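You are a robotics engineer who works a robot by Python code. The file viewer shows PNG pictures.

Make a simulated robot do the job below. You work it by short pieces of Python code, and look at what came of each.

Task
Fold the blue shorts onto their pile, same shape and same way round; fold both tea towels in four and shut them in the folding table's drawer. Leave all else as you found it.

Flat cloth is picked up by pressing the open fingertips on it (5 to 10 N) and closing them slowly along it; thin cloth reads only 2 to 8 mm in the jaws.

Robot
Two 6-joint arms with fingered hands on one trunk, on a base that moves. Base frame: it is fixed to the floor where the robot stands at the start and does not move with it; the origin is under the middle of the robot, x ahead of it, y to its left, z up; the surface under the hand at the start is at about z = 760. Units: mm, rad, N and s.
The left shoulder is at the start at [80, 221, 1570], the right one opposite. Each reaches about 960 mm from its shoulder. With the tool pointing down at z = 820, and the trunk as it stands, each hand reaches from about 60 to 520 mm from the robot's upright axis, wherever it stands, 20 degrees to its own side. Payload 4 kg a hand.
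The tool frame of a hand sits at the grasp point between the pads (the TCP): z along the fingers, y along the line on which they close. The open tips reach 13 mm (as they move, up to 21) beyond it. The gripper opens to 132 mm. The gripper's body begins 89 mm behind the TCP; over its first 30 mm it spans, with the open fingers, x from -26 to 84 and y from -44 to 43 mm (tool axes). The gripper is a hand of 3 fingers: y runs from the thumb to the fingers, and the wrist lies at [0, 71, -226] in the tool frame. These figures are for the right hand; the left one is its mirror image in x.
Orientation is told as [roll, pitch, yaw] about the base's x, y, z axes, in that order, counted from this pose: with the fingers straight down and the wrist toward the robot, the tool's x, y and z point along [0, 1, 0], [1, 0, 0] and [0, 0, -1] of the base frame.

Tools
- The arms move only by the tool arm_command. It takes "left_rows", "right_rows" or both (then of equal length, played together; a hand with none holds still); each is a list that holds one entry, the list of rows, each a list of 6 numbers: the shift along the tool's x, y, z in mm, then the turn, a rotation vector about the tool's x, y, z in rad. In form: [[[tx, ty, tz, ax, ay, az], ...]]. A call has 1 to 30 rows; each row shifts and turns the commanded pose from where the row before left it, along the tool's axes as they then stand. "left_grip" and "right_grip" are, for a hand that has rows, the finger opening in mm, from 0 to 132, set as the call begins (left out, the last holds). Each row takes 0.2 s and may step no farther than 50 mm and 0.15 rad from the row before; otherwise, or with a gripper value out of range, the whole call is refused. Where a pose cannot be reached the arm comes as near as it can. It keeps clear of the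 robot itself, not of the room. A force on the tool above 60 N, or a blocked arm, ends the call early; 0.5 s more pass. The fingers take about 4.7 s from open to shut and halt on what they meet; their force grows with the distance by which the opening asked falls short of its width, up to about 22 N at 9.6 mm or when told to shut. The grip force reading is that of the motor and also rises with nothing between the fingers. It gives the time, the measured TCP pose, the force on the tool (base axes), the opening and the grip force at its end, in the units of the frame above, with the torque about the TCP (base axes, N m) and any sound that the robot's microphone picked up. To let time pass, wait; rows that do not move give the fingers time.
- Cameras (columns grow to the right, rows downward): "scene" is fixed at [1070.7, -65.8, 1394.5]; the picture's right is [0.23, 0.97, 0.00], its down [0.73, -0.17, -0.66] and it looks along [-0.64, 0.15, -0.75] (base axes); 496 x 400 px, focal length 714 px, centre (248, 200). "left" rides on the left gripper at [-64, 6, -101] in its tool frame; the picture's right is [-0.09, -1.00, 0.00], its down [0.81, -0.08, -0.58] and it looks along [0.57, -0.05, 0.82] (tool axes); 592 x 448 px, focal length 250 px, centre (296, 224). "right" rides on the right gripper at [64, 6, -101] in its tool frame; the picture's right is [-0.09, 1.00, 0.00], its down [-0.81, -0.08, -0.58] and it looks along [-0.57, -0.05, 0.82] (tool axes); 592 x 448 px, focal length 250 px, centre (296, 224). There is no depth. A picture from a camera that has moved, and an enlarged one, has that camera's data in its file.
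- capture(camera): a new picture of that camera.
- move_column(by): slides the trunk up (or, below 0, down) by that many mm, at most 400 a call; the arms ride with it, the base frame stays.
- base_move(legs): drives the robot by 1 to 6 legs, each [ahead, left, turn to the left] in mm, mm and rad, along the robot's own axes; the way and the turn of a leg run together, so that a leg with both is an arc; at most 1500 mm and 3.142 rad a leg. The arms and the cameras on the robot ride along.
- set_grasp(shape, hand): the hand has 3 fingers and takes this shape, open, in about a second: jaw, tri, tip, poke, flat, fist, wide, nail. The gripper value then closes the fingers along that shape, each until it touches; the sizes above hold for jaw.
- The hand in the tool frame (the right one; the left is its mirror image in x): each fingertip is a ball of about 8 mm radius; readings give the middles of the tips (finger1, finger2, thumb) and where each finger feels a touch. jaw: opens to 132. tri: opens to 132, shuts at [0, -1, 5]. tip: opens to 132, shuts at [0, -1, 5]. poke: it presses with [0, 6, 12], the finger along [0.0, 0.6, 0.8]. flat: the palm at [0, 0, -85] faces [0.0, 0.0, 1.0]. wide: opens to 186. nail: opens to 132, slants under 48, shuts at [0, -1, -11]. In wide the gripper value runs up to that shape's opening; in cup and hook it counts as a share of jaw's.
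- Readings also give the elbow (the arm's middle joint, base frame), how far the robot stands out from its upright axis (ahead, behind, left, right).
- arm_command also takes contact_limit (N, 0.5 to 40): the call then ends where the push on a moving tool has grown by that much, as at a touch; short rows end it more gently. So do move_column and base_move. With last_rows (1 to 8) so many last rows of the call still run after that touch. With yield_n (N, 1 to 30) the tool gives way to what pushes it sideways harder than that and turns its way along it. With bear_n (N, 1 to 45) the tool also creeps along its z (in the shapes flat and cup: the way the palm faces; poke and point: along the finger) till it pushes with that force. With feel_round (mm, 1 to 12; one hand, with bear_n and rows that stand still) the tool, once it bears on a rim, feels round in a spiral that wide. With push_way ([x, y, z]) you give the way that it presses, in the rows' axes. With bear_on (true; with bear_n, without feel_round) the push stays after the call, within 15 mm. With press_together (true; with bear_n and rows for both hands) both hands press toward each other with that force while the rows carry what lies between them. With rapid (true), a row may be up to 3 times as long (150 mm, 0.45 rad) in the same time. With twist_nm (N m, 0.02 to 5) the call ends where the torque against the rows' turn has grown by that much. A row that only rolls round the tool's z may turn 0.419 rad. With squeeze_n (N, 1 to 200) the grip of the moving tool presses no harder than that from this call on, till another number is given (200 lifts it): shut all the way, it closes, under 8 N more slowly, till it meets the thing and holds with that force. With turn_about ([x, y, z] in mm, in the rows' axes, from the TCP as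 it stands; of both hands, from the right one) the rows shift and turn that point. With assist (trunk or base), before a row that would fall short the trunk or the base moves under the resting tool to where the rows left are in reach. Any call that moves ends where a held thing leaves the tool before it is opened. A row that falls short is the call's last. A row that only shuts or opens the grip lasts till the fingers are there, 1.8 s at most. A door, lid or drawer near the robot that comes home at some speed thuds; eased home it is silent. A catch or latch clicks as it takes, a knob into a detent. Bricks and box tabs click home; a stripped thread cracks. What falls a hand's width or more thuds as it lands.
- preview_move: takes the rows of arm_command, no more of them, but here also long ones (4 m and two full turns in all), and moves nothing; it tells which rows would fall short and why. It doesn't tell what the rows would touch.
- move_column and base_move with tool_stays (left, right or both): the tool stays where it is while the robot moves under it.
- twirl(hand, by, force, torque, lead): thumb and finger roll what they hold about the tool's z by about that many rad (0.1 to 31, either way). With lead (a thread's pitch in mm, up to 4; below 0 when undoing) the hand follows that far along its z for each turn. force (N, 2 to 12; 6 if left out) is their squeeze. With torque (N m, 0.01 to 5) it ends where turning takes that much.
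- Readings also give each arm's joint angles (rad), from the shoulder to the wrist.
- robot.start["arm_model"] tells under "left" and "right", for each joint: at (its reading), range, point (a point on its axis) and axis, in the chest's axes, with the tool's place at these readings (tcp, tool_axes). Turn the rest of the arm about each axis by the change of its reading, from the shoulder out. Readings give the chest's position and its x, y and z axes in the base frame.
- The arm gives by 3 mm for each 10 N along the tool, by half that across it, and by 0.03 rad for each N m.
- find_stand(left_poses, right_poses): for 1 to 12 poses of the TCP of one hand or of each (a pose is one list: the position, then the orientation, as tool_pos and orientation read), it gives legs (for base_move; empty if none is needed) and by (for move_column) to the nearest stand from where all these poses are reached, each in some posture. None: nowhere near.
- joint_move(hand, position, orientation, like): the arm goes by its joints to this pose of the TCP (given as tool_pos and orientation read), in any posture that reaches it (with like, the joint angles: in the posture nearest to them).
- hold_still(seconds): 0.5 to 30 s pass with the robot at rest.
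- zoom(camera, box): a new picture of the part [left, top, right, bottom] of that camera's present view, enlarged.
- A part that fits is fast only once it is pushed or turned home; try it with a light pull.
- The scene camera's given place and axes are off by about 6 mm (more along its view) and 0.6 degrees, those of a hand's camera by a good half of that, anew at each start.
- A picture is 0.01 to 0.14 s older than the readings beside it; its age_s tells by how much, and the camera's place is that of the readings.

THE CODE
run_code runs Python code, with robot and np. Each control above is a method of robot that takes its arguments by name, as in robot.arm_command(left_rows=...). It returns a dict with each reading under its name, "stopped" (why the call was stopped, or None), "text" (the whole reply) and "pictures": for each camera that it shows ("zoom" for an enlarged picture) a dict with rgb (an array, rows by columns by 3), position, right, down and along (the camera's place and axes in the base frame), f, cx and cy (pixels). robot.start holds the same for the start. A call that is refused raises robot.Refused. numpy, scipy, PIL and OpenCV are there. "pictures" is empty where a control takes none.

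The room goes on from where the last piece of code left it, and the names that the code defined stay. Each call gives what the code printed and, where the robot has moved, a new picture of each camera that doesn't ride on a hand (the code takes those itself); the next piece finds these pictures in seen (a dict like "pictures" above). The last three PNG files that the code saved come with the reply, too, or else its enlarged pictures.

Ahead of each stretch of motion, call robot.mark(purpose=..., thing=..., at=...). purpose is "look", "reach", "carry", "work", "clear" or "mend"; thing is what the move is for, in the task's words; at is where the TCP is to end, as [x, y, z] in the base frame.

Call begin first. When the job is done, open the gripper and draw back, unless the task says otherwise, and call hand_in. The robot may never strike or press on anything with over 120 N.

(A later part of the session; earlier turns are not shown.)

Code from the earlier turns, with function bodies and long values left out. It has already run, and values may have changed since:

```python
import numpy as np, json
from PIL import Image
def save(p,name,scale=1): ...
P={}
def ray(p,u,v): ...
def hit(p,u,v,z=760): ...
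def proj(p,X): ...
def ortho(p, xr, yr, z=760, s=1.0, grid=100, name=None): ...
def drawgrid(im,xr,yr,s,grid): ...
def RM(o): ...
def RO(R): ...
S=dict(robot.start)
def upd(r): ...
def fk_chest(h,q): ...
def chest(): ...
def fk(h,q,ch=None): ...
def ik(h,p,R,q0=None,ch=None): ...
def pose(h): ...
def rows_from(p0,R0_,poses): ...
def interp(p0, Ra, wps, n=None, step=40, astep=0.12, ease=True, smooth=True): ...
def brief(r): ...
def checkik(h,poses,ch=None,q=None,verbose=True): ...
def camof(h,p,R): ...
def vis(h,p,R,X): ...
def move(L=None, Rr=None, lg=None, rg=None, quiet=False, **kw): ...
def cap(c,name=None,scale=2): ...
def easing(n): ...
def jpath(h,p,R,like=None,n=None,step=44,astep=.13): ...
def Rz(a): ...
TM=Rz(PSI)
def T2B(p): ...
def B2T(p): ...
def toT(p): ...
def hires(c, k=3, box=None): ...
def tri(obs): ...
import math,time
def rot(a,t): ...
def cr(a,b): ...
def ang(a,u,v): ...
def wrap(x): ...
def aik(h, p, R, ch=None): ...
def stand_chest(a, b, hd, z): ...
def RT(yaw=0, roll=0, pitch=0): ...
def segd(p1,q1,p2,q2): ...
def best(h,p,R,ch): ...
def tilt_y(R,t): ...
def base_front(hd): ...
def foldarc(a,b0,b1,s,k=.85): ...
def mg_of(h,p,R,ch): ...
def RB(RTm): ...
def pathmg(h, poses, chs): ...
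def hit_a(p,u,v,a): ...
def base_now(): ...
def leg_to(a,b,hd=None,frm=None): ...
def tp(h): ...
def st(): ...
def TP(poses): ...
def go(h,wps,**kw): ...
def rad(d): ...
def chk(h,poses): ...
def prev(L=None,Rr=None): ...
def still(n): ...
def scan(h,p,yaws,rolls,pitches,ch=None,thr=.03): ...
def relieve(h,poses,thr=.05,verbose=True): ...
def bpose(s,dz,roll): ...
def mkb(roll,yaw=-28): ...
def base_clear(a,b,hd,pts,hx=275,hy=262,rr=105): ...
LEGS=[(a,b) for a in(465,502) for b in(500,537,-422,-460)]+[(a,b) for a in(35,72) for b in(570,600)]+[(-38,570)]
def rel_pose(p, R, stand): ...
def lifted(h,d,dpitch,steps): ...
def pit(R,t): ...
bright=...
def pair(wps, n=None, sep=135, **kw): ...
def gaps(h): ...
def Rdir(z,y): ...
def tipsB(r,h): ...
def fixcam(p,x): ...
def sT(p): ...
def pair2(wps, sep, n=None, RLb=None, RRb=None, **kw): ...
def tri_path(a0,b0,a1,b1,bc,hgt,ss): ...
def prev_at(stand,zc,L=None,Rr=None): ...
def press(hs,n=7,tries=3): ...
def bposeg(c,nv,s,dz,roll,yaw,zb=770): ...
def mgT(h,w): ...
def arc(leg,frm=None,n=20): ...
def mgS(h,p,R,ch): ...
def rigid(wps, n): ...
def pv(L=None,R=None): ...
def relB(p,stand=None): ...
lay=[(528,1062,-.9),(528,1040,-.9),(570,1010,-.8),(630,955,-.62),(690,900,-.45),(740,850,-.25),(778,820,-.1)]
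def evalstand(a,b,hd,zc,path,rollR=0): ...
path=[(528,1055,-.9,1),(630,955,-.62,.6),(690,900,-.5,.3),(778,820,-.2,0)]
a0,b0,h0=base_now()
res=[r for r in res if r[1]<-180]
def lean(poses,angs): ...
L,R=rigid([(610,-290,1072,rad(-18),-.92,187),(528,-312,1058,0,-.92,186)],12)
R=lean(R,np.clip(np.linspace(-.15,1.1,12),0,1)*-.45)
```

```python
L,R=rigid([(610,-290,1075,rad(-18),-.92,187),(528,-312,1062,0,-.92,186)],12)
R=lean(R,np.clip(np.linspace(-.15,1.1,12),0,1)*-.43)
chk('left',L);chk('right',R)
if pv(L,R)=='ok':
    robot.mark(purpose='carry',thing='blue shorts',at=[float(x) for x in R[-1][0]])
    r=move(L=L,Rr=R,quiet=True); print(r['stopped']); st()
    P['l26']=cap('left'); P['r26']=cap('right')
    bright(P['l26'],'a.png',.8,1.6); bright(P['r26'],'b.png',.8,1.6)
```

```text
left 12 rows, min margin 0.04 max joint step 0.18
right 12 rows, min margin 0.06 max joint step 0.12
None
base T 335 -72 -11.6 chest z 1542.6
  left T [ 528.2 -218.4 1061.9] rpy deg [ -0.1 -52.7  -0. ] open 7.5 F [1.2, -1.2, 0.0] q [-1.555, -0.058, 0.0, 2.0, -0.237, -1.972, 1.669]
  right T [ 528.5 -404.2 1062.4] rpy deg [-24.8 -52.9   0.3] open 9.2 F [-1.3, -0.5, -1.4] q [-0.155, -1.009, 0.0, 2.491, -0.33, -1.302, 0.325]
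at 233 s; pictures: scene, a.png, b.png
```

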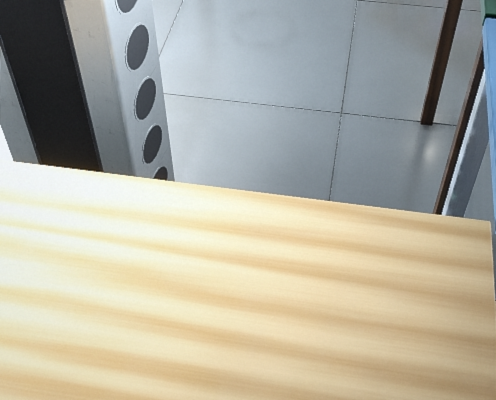

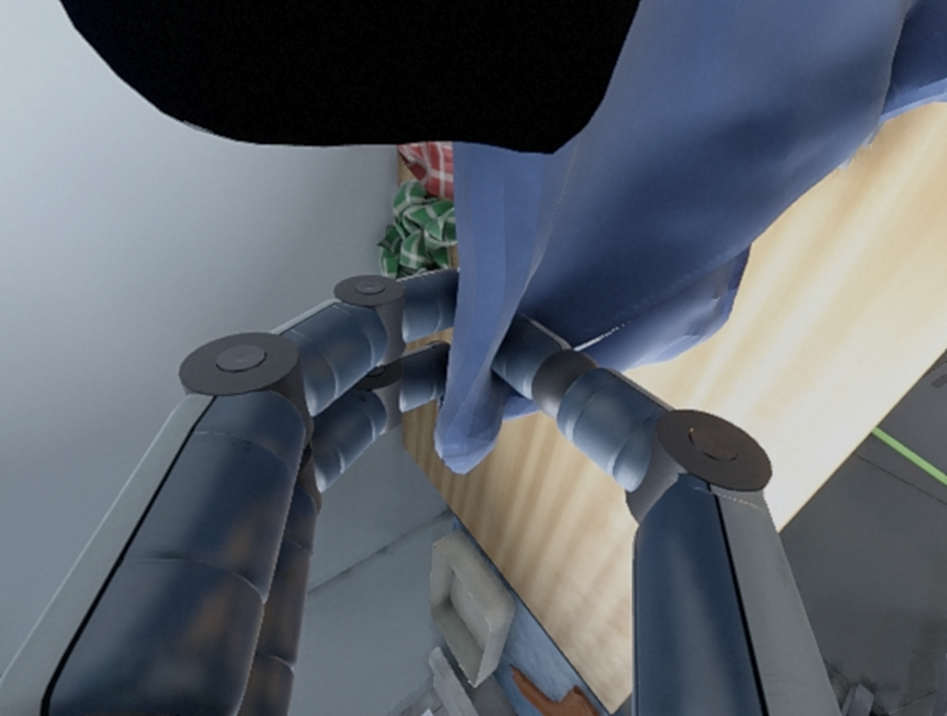

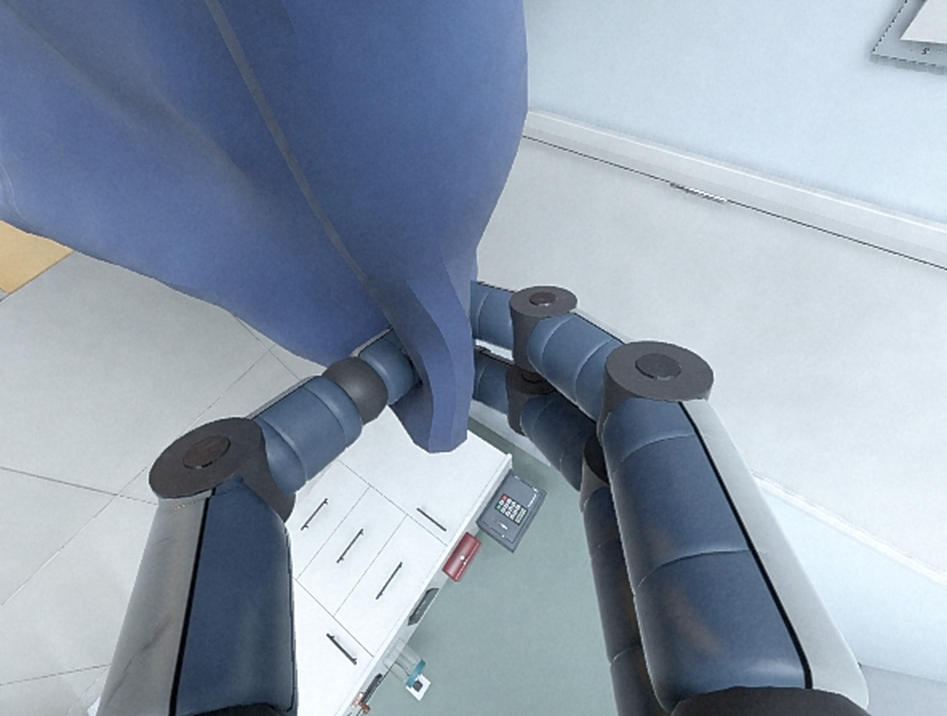

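```python
z1=robot.zoom(camera='left',box=[440,0,592,150])['pictures']['zoom']; bright(z1,'a.png',.8,1.5)
z2=robot.zoom(camera='right',box=[0,60,160,220])['pictures']['zoom']; bright(z2,'b.png',.8,1.5)
pl=toT(P['l26']); pr=toT(P['r26'])
print(pl['position'],pr['position'])
for z in(790,810,830): print(z,hit(pl,885/1.6,115/1.6,z).round(),hit(pl,946/1.6,90/1.6,z).round(),hit(pl,855/1.6,155/1.6,z).round(),hit(pr,0,218/1.6,z).round(),hit(pr,60/1.6,240/1.6,z).round())
print(z1['rgb'].shape,z2['rgb'].shape)
```

```text
[ 449.78095985 -283.46438604 1129.3       ] [ 479.53442874 -304.8077946  1107.5       ]
790 [ 518. -287.  790.] [ 500. -300.  790.] [ 521. -267.  790.] [ 470. -431.  790.] [ 479. -454.  790.]
810 [ 514. -287.  810.] [ 497. -299.  810.] [ 517. -268.  810.] [ 470. -423.  810.] [ 479. -445.  810.]
830 [ 510. -287.  830.] [ 494. -298.  830.] [ 512. -269.  830.] [ 471. -415.  830.] [ 479. -435.  830.]
(448, 592, 3) (448, 592, 3)
at 235 s; pictures: a.png, b.png
```

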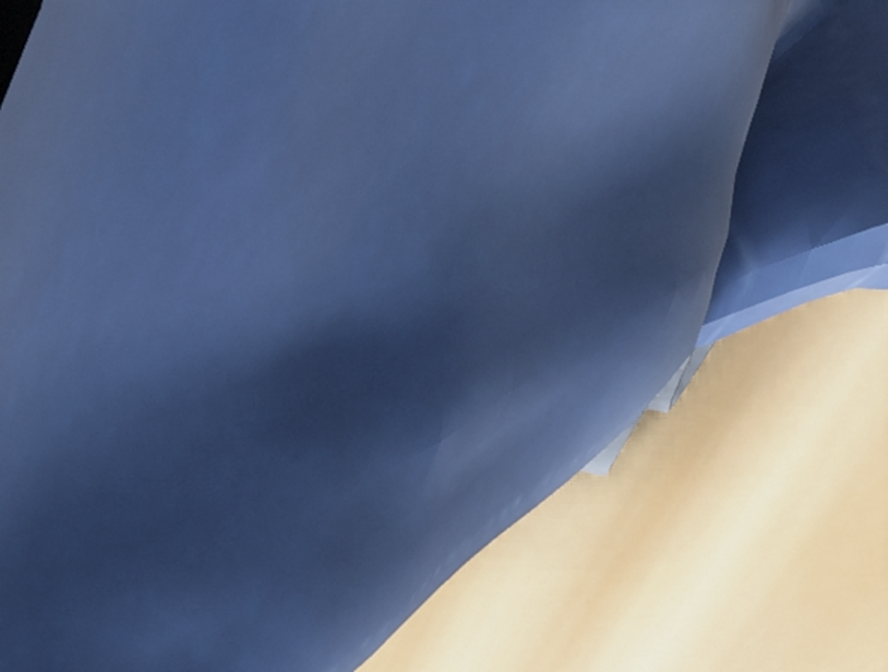

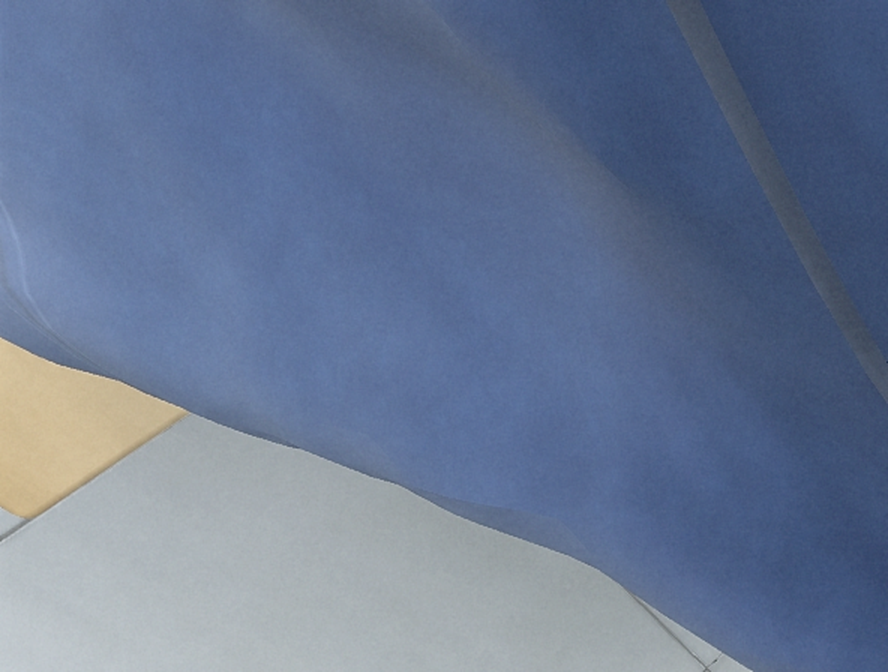

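```python
def two(wl,wr,n):
    return go('left',wl,n=n),go('right',wr,n=n)
def RL(t,ln=0): Q=pit(RT(0),t); return rot(Q[:,1],ln)@Q
W=[(554,1046,-.88,-.38),(600,1002,-.76,-.26),(660,942,-.58,-.1),(720,882,-.36,0),(780,824,-.1,0)]
L,R=two([([a,-218,z],RL(t)) for a,z,t,l in W],[([a,-405,z],RL(t,l)) for a,z,t,l in W],17)
chk('left',L);chk('right',R); print([relB(B2T(aik('right',*x)[0][2])).round()[:2] for x in R])
t=pv(L,R); print(t)
if t=='ok':
    robot.mark(purpose='carry',thing='blue shorts',at=[float(x) for x in R[-1][0]])
    r=move(L=L,Rr=R,quiet=True); print(r['stopped']); st()
    P['l27']=cap('left'); P['r27']=cap('right')
    bright(P['l27'],'a.png',.8,1.6); bright(P['r27'],'b.png',.8,1.6)
```

```text
left 17 rows, min margin 0.05 max joint step 0.2
right 17 rows, min margin 0.09 max joint step 0.18
[array([-209., -248.]), array([-192., -230.]), array([-169., -217.]), array([-146., -211.]), array([-122., -209.]), array([ -96., -209.]), array([ -69., -210.]), array([ -42., -212.]), array([ -14., -215.]), array([  16., -219.]), array([  46., -222.]), array([  77., -225.]), array([ 110., -227.]), array([ 144., -228.]), array([ 182., -228.]), array([ 218., -227.]), array([ 239., -226.])]
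ok
None
base T 335 -72 -11.6 chest z 1542.7
  left T [ 780.9 -216.7  824.8] rpy deg [ 0.2 -6.  -0.1] open 7.8 F [-0.6, -0.7, 0.9] q [-0.543, 0.463, 0.0, 0.714, 0.387, -1.632, 0.679]
  right T [ 779.6 -405.8  823.4] rpy deg [-0.  -5.8 -0.2] open 9.2 F [-0.5, -0.3, 0.2] q [0.007, 0.323, 0.0, 0.93, -0.119, -1.838, -0.202]
at 239 s; pictures: scene, a.png, b.png
```

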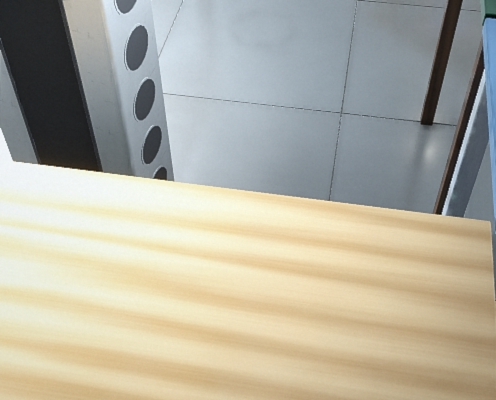

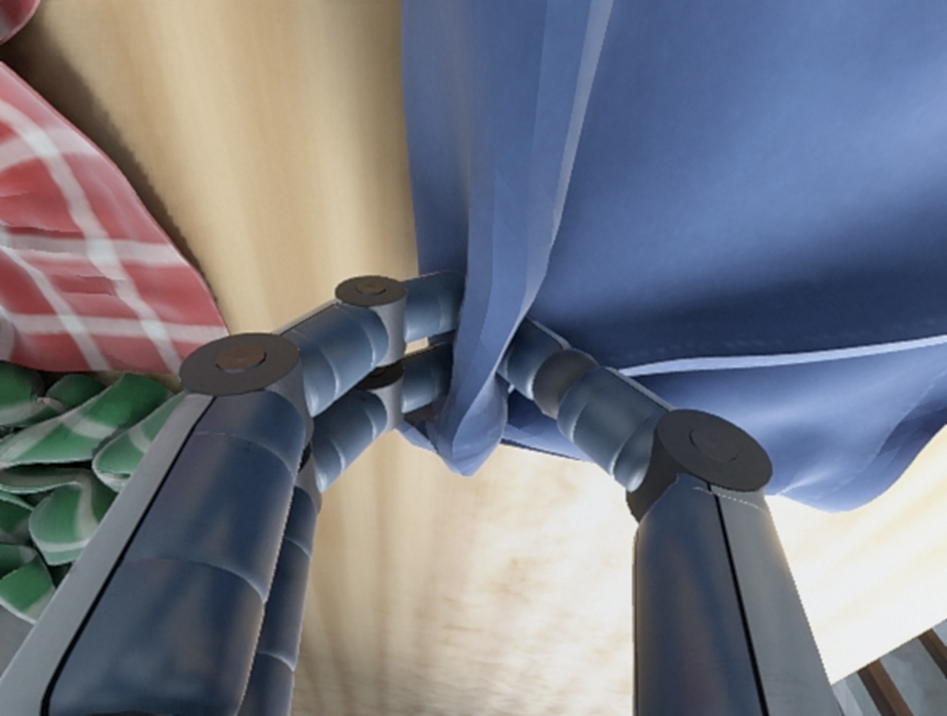

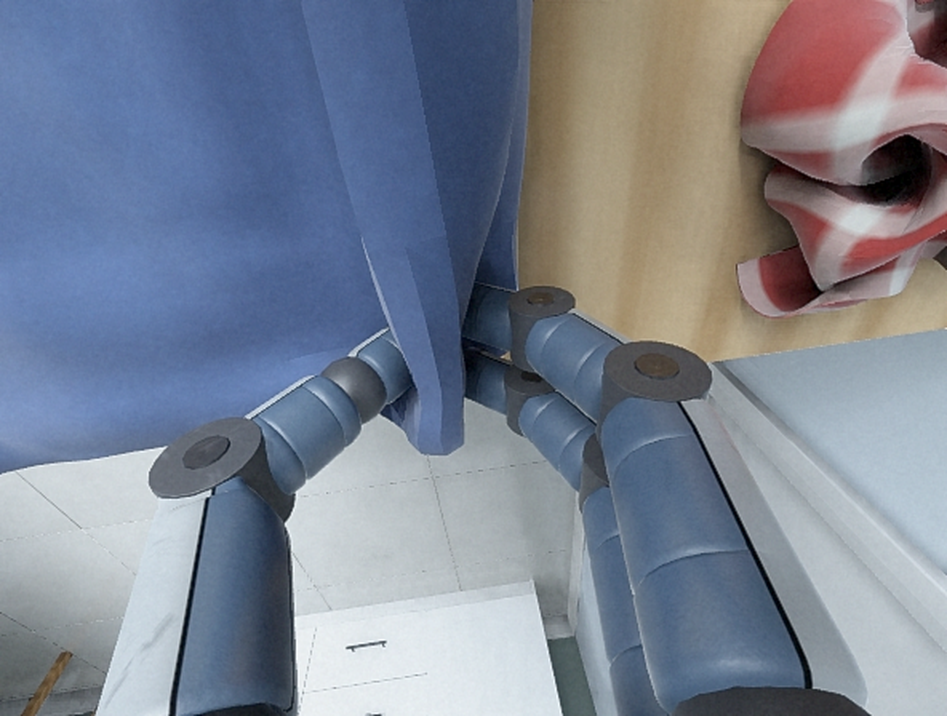

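```python
ims=[ortho(toT(P[k]),(560,900),(-520,-80),805,1.5,50) for k in ['l27','r27']]
Image.fromarray(np.hstack(ims)).save('o1.png')
print(S['left_fingertips'],S['right_fingertips'])
```

```text
[[-12.0, 6.7, 5.5], [12.1, 6.8, 3.5], [0.7, -12.9, 2.8]] [[12.4, 2.0, 4.5], [-12.7, -0.5, 3.9], [-0.2, -19.2, 2.1]]
at 239 s; pictures: o1.png
```

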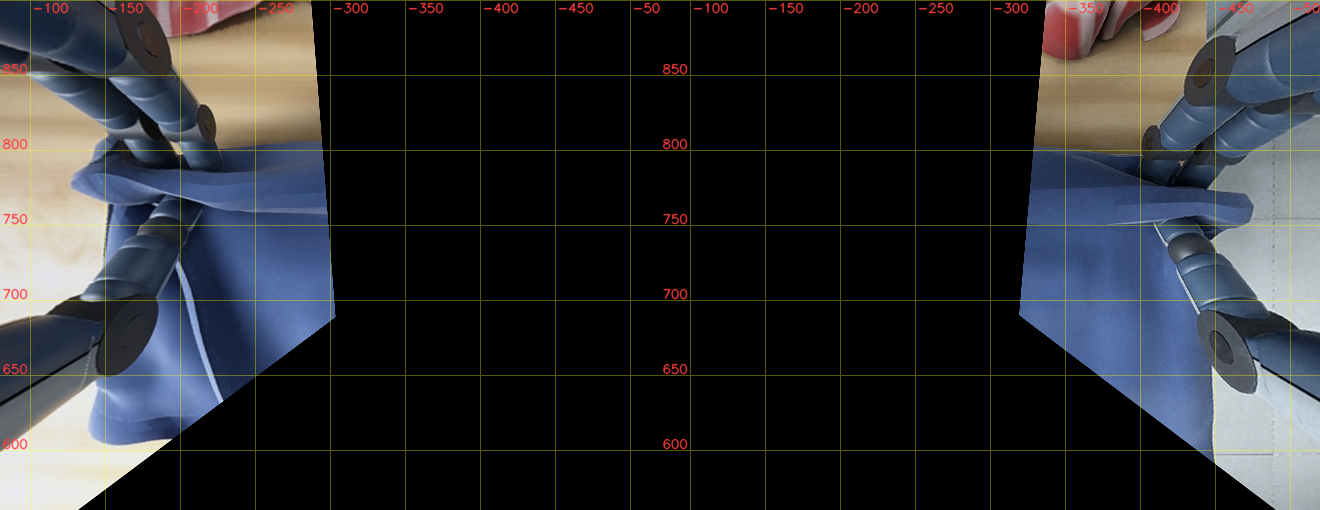

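```python
robot.mark(purpose='clear',thing='blue shorts',at=[float(x) for x in T2B([800,-405,930])])
def seqpose(h,b):
    p,R_=tp(h)
    o=[(p,R_)]*4
    o+=interp(p,R_,[(np.array([805,b,826]),RL(-.2)),(np.array([826,b,830]),RL(-.28)),(np.array([836,b,862]),RL(-.36)),(np.array([800,b,925]),RL(-.42))],n=10)
    return TP(o)
L=seqpose('left',-218); R=seqpose('right',-405)
chk('left',L);chk('right',R); t=pv(L,R); print(t)
if t=='ok':
    r=move(L=L,Rr=R,lg=36,rg=36,quiet=True); print(r['stopped']); st()
    P['l28']=cap('left'); P['r28']=cap('right')
    bright(P['l28'],'a.png',.8,1.6); bright(P['r28'],'b.png',.8,1.6)
    ims=[ortho(toT(P[k]),(480,900),(-520,-80),805,1.5,50) for k in ['l28','r28']]
    Image.fromarray(np.hstack(ims)).save('o1.png')
```

```text
left 14 rows, min margin 0.22 max joint step 0.14
right 14 rows, min margin 0.1 max joint step 0.11
ok
None
base T 335 -72 -11.6 chest z 1542.6
  left T [ 799.5 -217.8  924.7] rpy deg [ -0.3 -23.7   0.4] open 35.9 F [0.9, -0.6, 0.2] q [-0.621, 0.223, 0.0, 1.386, 0.216, -1.794, 0.857]
  right T [ 799.8 -405.1  924.9] rpy deg [  0.3 -23.7  -0. ] open 35.7 F [-1.0, -1.2, 0.0] q [0.033, 0.091, 0.0, 1.557, -0.068, -1.923, -0.253]
at 244 s; pictures: scene, a.png, b.png, o1.png
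```

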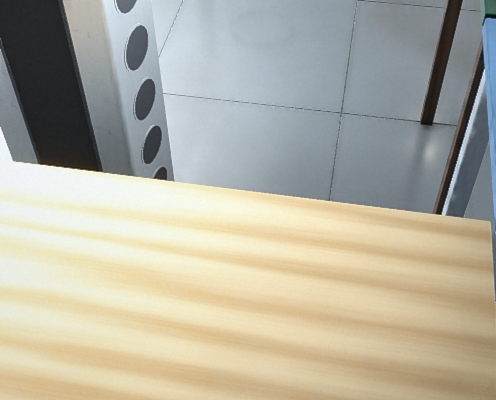

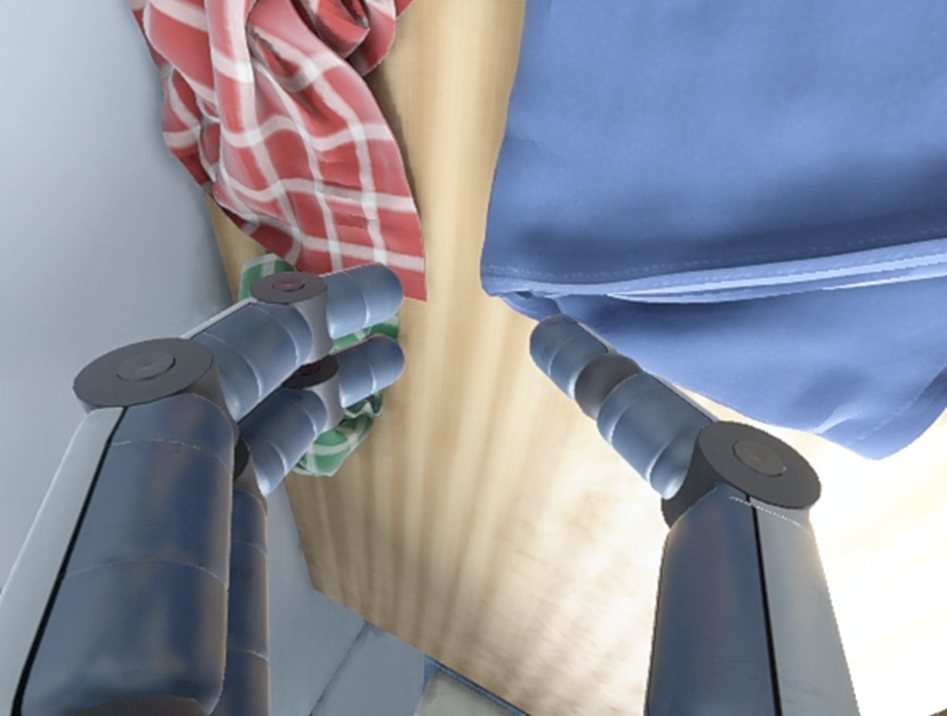

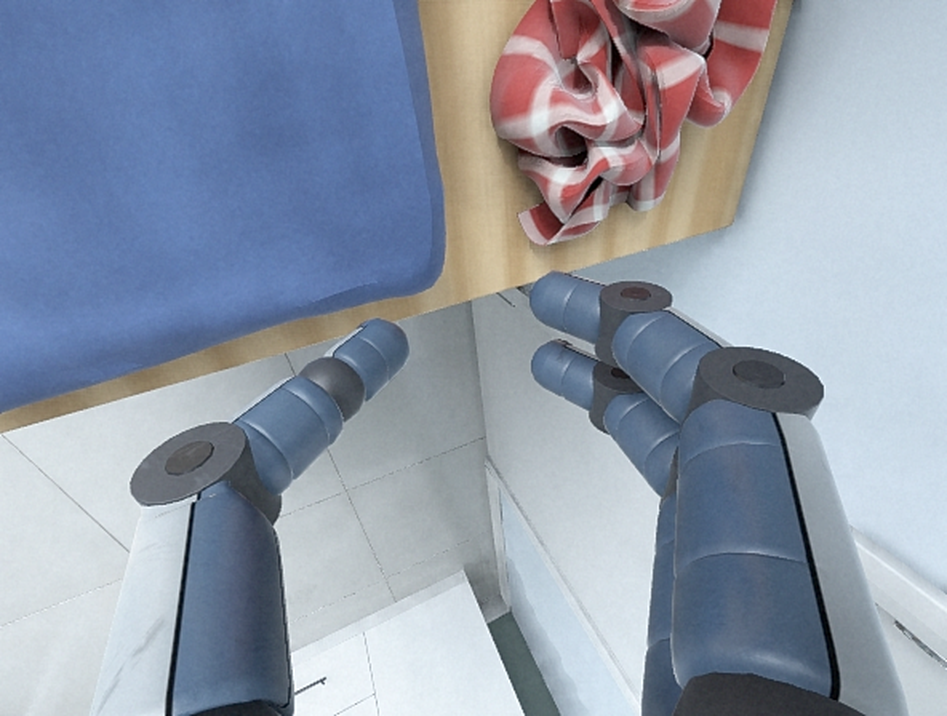

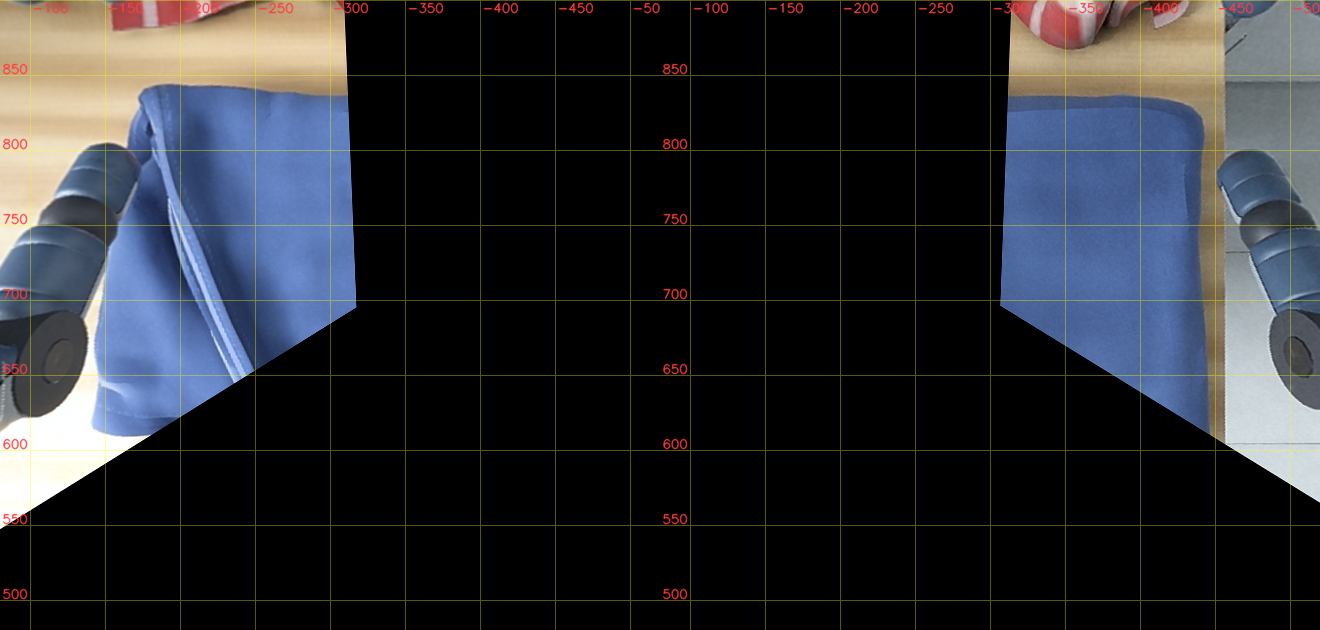

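```python
print(toT(P['r1h'])['position'],toT(P['r1h'])['along'])
for a,z in[(800,1080),(800,1040),(850,1080),(760,1040),(850,1040)]:
    print(a,z,[(t,mgT('right',([a,-330,z],RT(rad(-90),0,t))),mgT('left',([a,-20,z],RT(rad(90),0,t)))) for t in(0,-.1,-.2,-.3,-.4)])
```

```text
[ 665.42181741   86.31364272 1389.2       ] [ 0.14194624 -0.32692983 -0.9344    ]
800 1080 [(0, -0.05, 0.17), (-0.1, 0.01, 0.24), (-0.2, 0.08, 0.33), (-0.3, 0.15, 0.32), (-0.4, 0.22, 0.29)]
800 1040 [(0, 0.03, 0.26), (-0.1, 0.09, 0.34), (-0.2, 0.16, 0.43), (-0.3, 0.23, 0.41), (-0.4, 0.31, 0.38)]
850 1080 [(0, 0.01, 0.17), (-0.1, 0.06, 0.24), (-0.2, 0.12, 0.32), (-0.3, 0.19, 0.41), (-0.4, 0.26, 0.41)]
760 1040 [(0, -0.0, 0.27), (-0.1, 0.06, 0.36), (-0.2, 0.13, 0.35), (-0.3, 0.21, 0.32), (-0.4, 0.29, 0.3)]
850 1040 [(0, 0.08, 0.26), (-0.1, 0.14, 0.33), (-0.2, 0.2, 0.41), (-0.3, 0.27, 0.51), (-0.4, 0.34, 0.49)]
at 244 s; pictures: none, as the robot has not moved
```

```python
L=go('left',[([790,-20,1070],RT(rad(90),0,-.1))],n=14); R=go('right',[([790,-320,1070],RT(rad(-90),0,-.18))],n=14)
chk('left',L);chk('right',R); t=pv(L,R); print(t)
if t=='ok':
    robot.mark(purpose='look',thing='blue shorts on their pile',at=[float(x) for x in R[-1][0]])
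    r=move(L=L,Rr=R,lg=70,rg=70,quiet=True); print(r['stopped']); st()
    P['l29']=hires('left',3); P['r29']=hires('right',3)
    bright(P['l29'],'a.png',.8,.6); bright(P['r29'],'b.png',.8,.6)
    ims=[ortho(toT(P[k]),(460,900),(-500,-80),800,1.6,50) for k in ['l29','r29']]
    Image.fromarray(np.hstack(ims)).save('o1.png')
```

```text
left 14 rows, min margin 0.19 max joint step 0.1
right 14 rows, min margin -0.11 max joint step 0.16
right hand would fall short: row 3, 4, 5, 6, 7, 8, 9, 10, 11, 13 (row 3: joint 5 at its end (1 is at the shoulder); short by 8.0 mm and 0.07 rad; no c
at 244 s; pictures: scene
```

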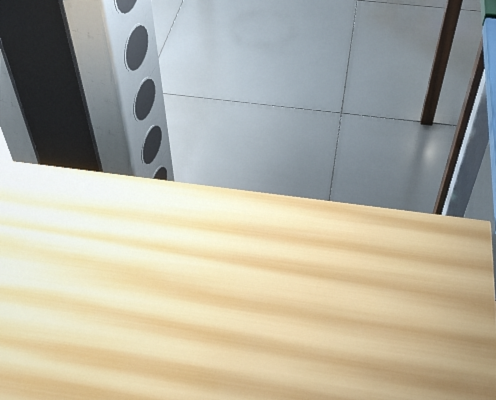

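```python
def jp(h,pT,R_,n=None): return jpath(h,T2B(pT),TM@R_,n=n)
R=jp('right',[790,-320,1065],RT(rad(-90),0,-.2),n=15); L=go('left',[([790,-20,1070],RT(rad(90),0,-.1))],n=15)
chk('left',L);chk('right',R); t=pv(L,R); print(t,[B2T(p).round() for p,_ in R[::3]])
if t=='ok':
    robot.mark(purpose='look',thing='blue shorts on their pile',at=[float(x) for x in R[-1][0]])
    r=move(L=L,Rr=R,lg=70,rg=70,quiet=True); print(r['stopped']); st()
    P['l29']=hires('left',3); P['r29']=hires('right',3)
    bright(P['l29'],'a.png',.8,.6); bright(P['r29'],'b.png',.8,.6)
    ims=[ortho(toT(P[k]),(460,900),(-500,-80),800,1.6,50) for k in ['l29','r29']]
    Image.fromarray(np.hstack(ims)).save('o1.png')
```

```text
left 15 rows, min margin 0.19 max joint step 0.09
right 15 rows, min margin 0.09 max joint step 0.14
ok [array([ 804., -405.,  930.]), array([ 822., -400.,  960.]), array([ 827., -389.,  991.]), array([ 819., -368., 1020.]), array([ 801., -337., 1050.])]
None
base T 335 -72 -11.6 chest z 1542.6
  left T [ 790.2  -20.4 1070.8] rpy deg [-5.8 -0.1 89.8] open 69.4 F [0.1, -0.5, 0.3] q [-0.033, -0.105, 0.0, 2.173, 0.661, -1.738, 1.995]
  right T [ 790.1 -318.9 1064.9] rpy deg [ 11.6   0.  -90. ] open 69.7 F [-1.0, -0.4, -0.7] q [0.01, 0.058, 0.0, 1.969, 0.77, -1.892, 1.587]
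at 247 s; pictures: scene, a.png, b.png, o1.png
```

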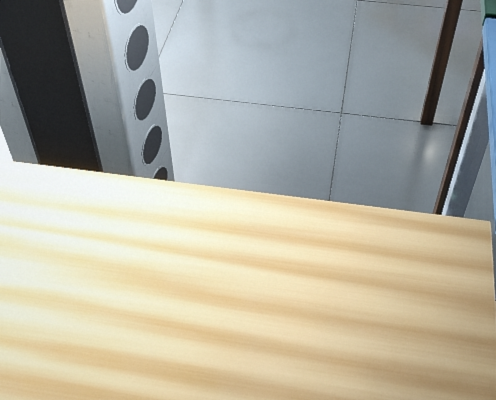

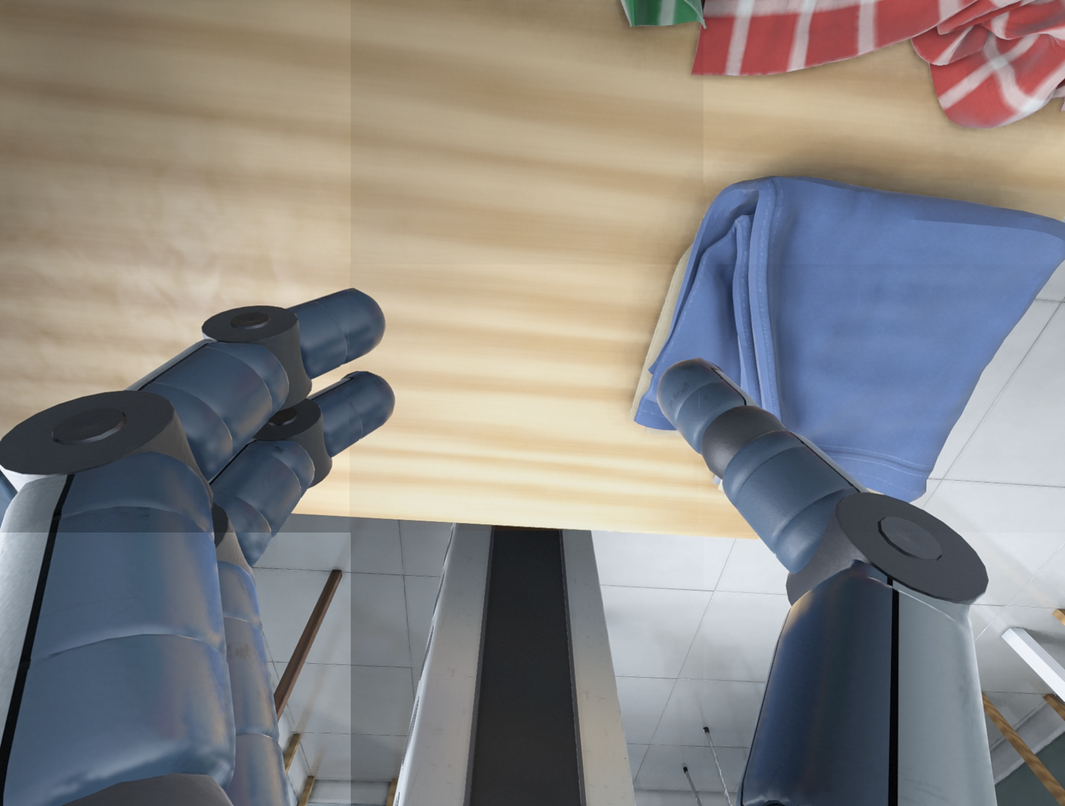

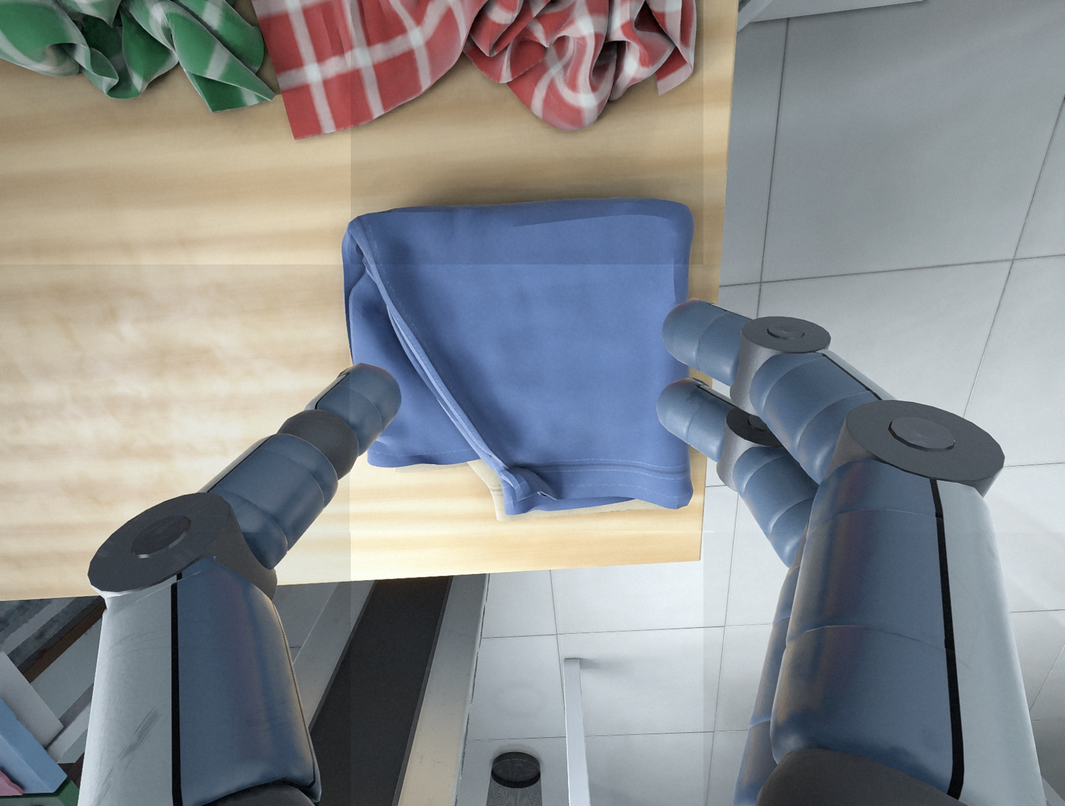

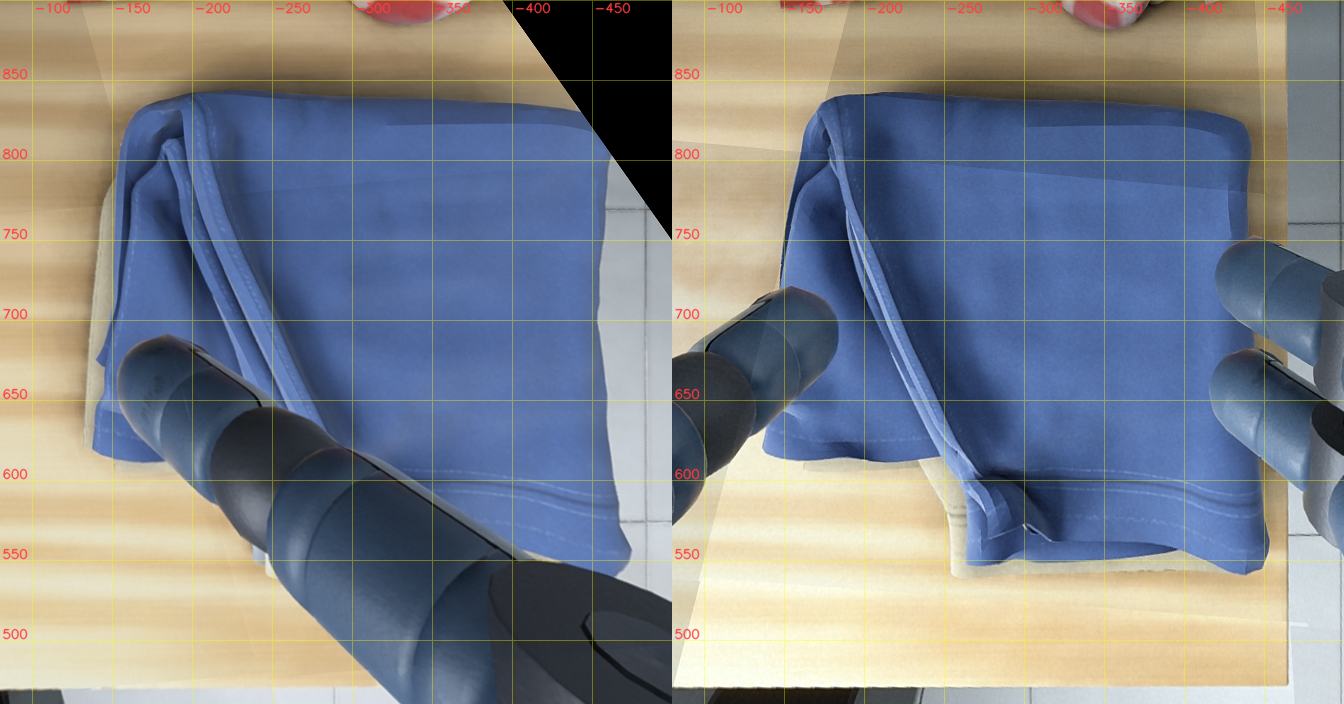

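```python
z1=robot.zoom(camera='left',box=[335,85,535,285])['pictures']['zoom']; bright(z1,'a.png',.85,2)
z2=robot.zoom(camera='right',box=[250,230,400,310])['pictures']['zoom']; bright(z2,'b.png',.85,2)
z3=robot.zoom(camera='left',box=[345,90,445,190])['pictures']['zoom']; bright(z3,'c.png',.85,2)
pl=toT(P['l29']); pr=toT(P['r29'])
k=1/.6
print(pl['position'],pr['position'])
for nm,(u1,v1,u2,v2) in dict(foldL=(775,180,358,216),hemc=(636,421,368,458),wr=(922,496,686,506),inner=(743,216,364,262)).items():
    print(nm,tri([(pl,u1*k,v1*k),(pr,u2*k,v2*k)]))
```

```text
[ 842.26018019  -15.3489042  1179.3       ] [ 832.37103796 -326.03106472 1178.        ]
foldL (array([ 839.48852089, -190.6238156 ,  823.31913052]), [0.1, 0.1])
hemc (array([ 623.8684724 , -138.38783767,  803.07296697]), [2.5, 2.5])
wr (array([ 571.73338816, -436.10120065,  831.95930519]), [2.5, 2.5])
inner (array([ 809.72655905, -181.82370824,  809.24519822]), [3.5, 3.5])
at 247 s; pictures: a.png, b.png, c.png
```

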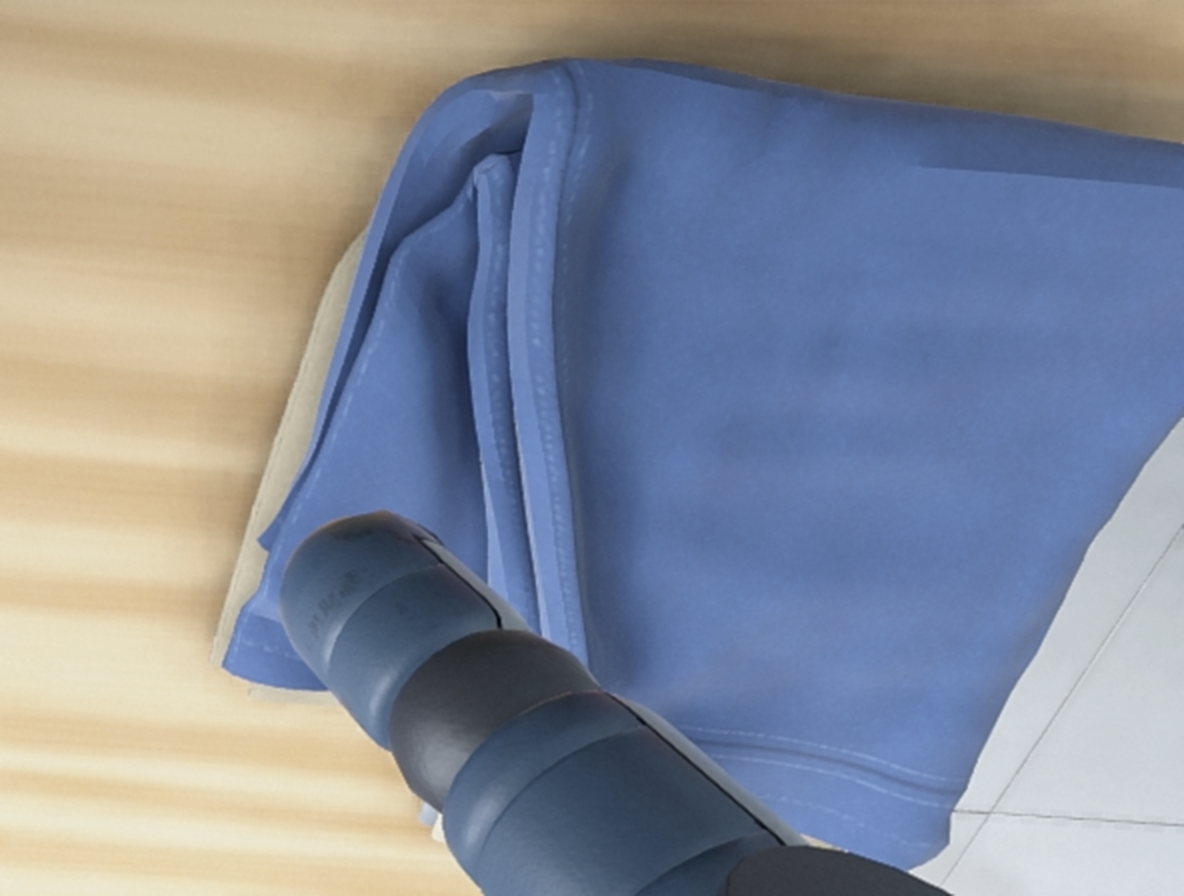

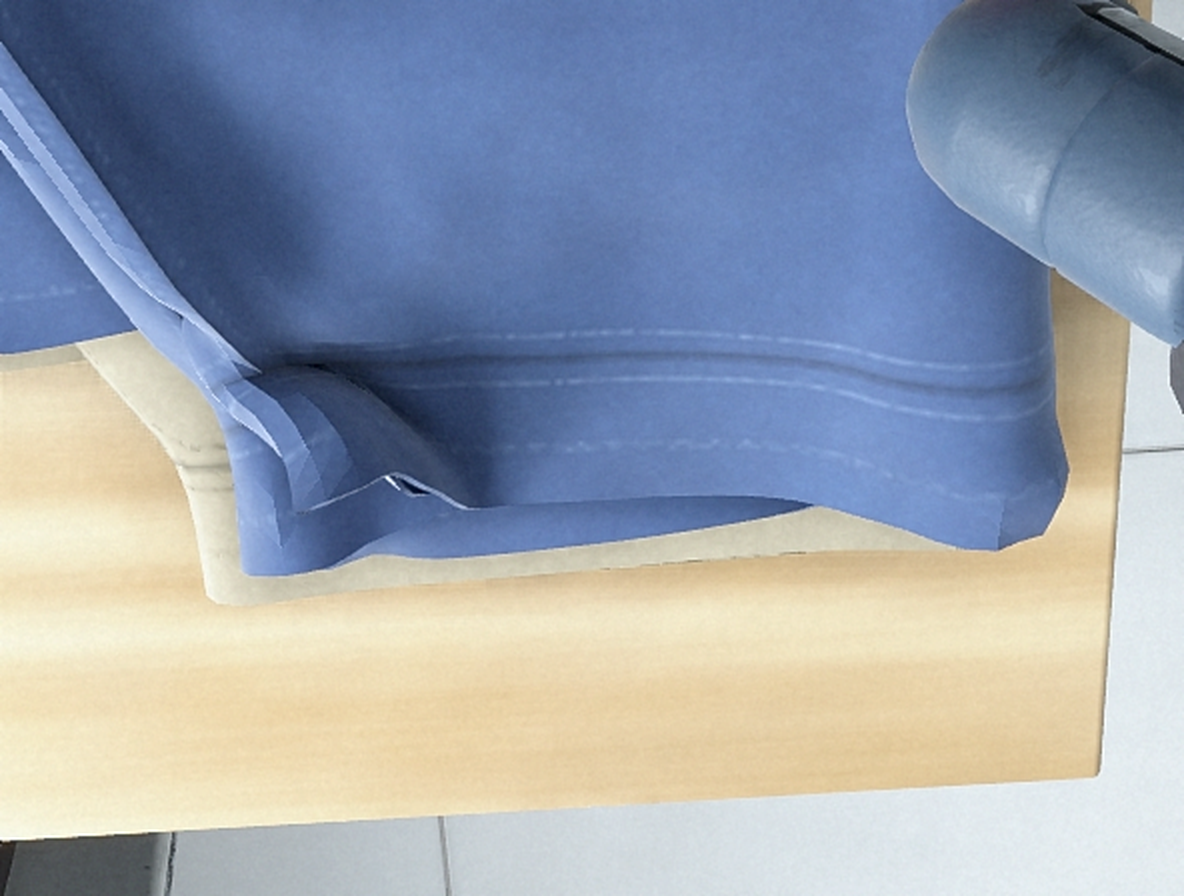

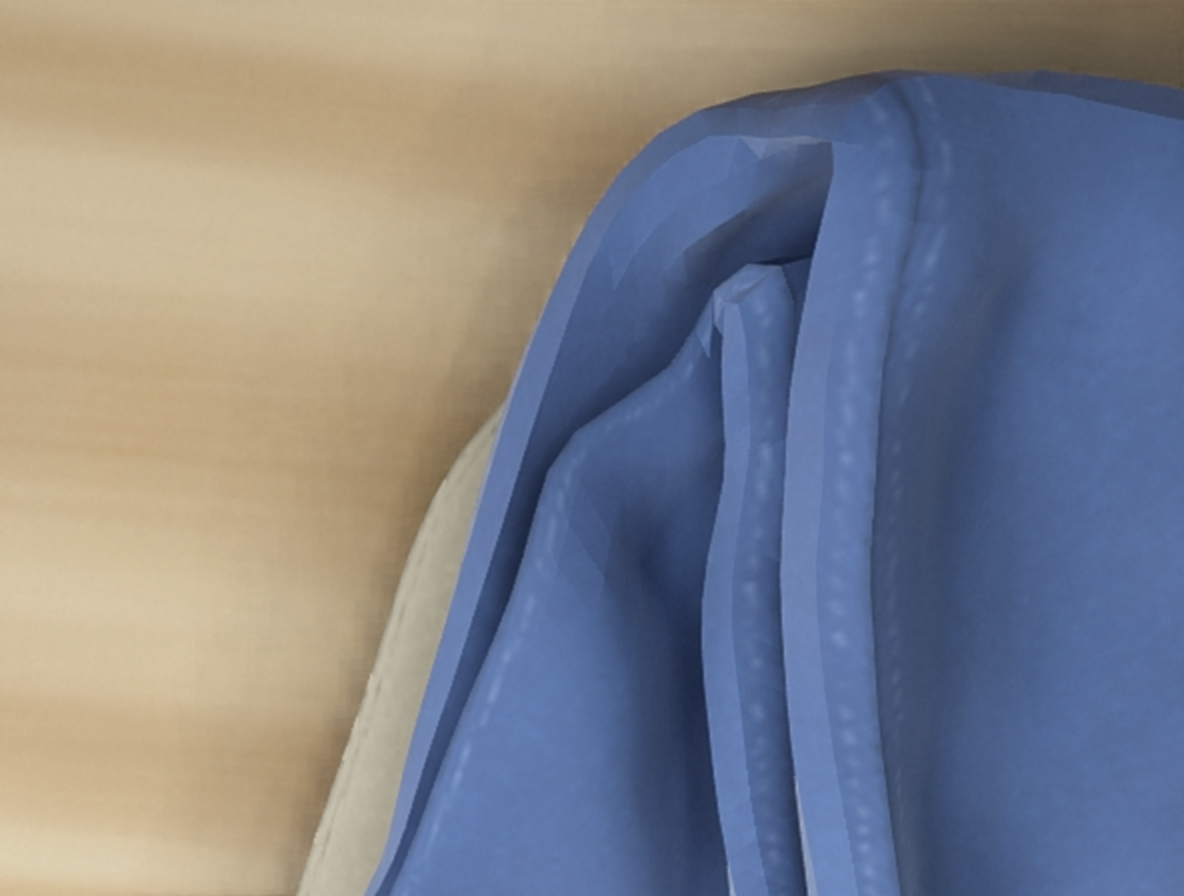

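```python
for t in(0,-.1,-.2):
    print(t,[mgT('right',([a,-352,z],RT(rad(-90),0,t))) for a,z in[(615,850),(615,820),(570,820)]], relB(aik('right',T2B([570,-352,820]),TM@RT(rad(-90),0,t))[0][2]@TM).round())
R=go('right',[([680,-342,950],RT(rad(-90),0,-.3)),([622,-352,870],RT(rad(-90),0,-.16)),([617,-352,842],RT(rad(-90),0,-.12))],n=11)
chk('right',R); print(pv(None,R+TP([(np.array([617,-352,820]),RT(rad(-90),0,-.12)),(np.array([570,-352,820]),RT(rad(-90),0,-.12))])))
```

```text
0 [0.3, 0.37, 0.34] [  -2. -198. 1175.]
-0.1 [0.35, 0.42, 0.39] [ -17. -188. 1180.]
-0.2 [0.41, 0.47, 0.43] [ -28. -176. 1184.]
right 11 rows, min margin 0.13 max joint step 0.1
ok
at 247 s; pictures: scene
```

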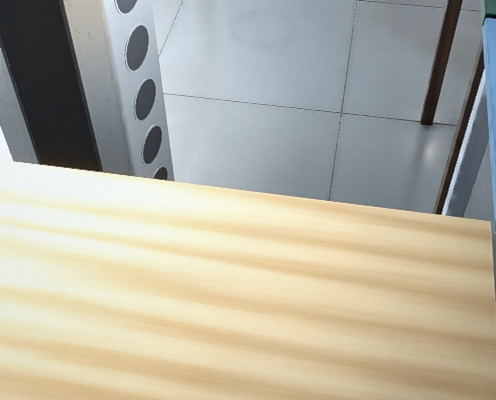

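```python
R=go('right',[([680,-342,950],RT(rad(-90),0,-.25)),([622,-352,870],RT(rad(-90),0,-.06)),([618,-352,842],RT(rad(-90),0,0))],n=11)
chk('right',R); t=pv(None,R); print(t)
robot.mark(purpose='mend',thing='blue shorts',at=[float(x) for x in T2B([618,-352,825])])
r=move(Rr=R,rg=104,quiet=True); st()
F0={'right':S['right_contact_force'][2]}
r=upd(robot.arm_command(right_rows=still(4),bear_n=3)); st(); print(r['stopped'],S['right_fingertips'])
P['l30']=cap('left'); P['r30']=cap('right')
z1=robot.zoom(camera='left',box=[335,85,555,305])['pictures']['zoom']; bright(z1,'a.png',.85,1.6); bright(P['r30'],'b.png',.8,1.6)
```

```text
right 11 rows, min margin 0.13 max joint step 0.09
ok
base T 335 -72 -11.6 chest z 1542.7
  left T [ 790.2  -20.6 1070.9] rpy deg [-5.8 -0.1 89.8] open 69.4 F [0.1, -0.3, 0.3] q [-0.035, -0.103, 0.0, 2.173, 0.661, -1.738, 1.993]
  right T [ 617.7 -353.3  842.1] rpy deg [  0.1  -0.3 -90. ] open 105.2 F [0.2, 0.3, -0.4] q [0.23, -0.248, 0.0, 1.63, 0.625, -1.689, 1.114]
base T 335 -72 -11.6 chest z 1542.6
  left T [ 790.2  -20.6 1070.9] rpy deg [-5.8 -0.1 89.8] open 69.4 F [0.3, -0.6, 0.2] q [-0.035, -0.103, 0.0, 2.171, 0.661, -1.738, 1.993]
  right T [ 617.6 -352.6  838.9] rpy deg [  0.1  -0.3 -90. ] open 105.2 F [-0.3, 0.4, 0.2] q [0.229, -0.246, 0.0, 1.62, 0.625, -1.679, 1.108]
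None [[12.1, 59.3, 5.8], [-12.3, 59.6, 4.8], [0.1, -61.6, 4.7]]
at 252 s; pictures: scene, a.png, b.png
```

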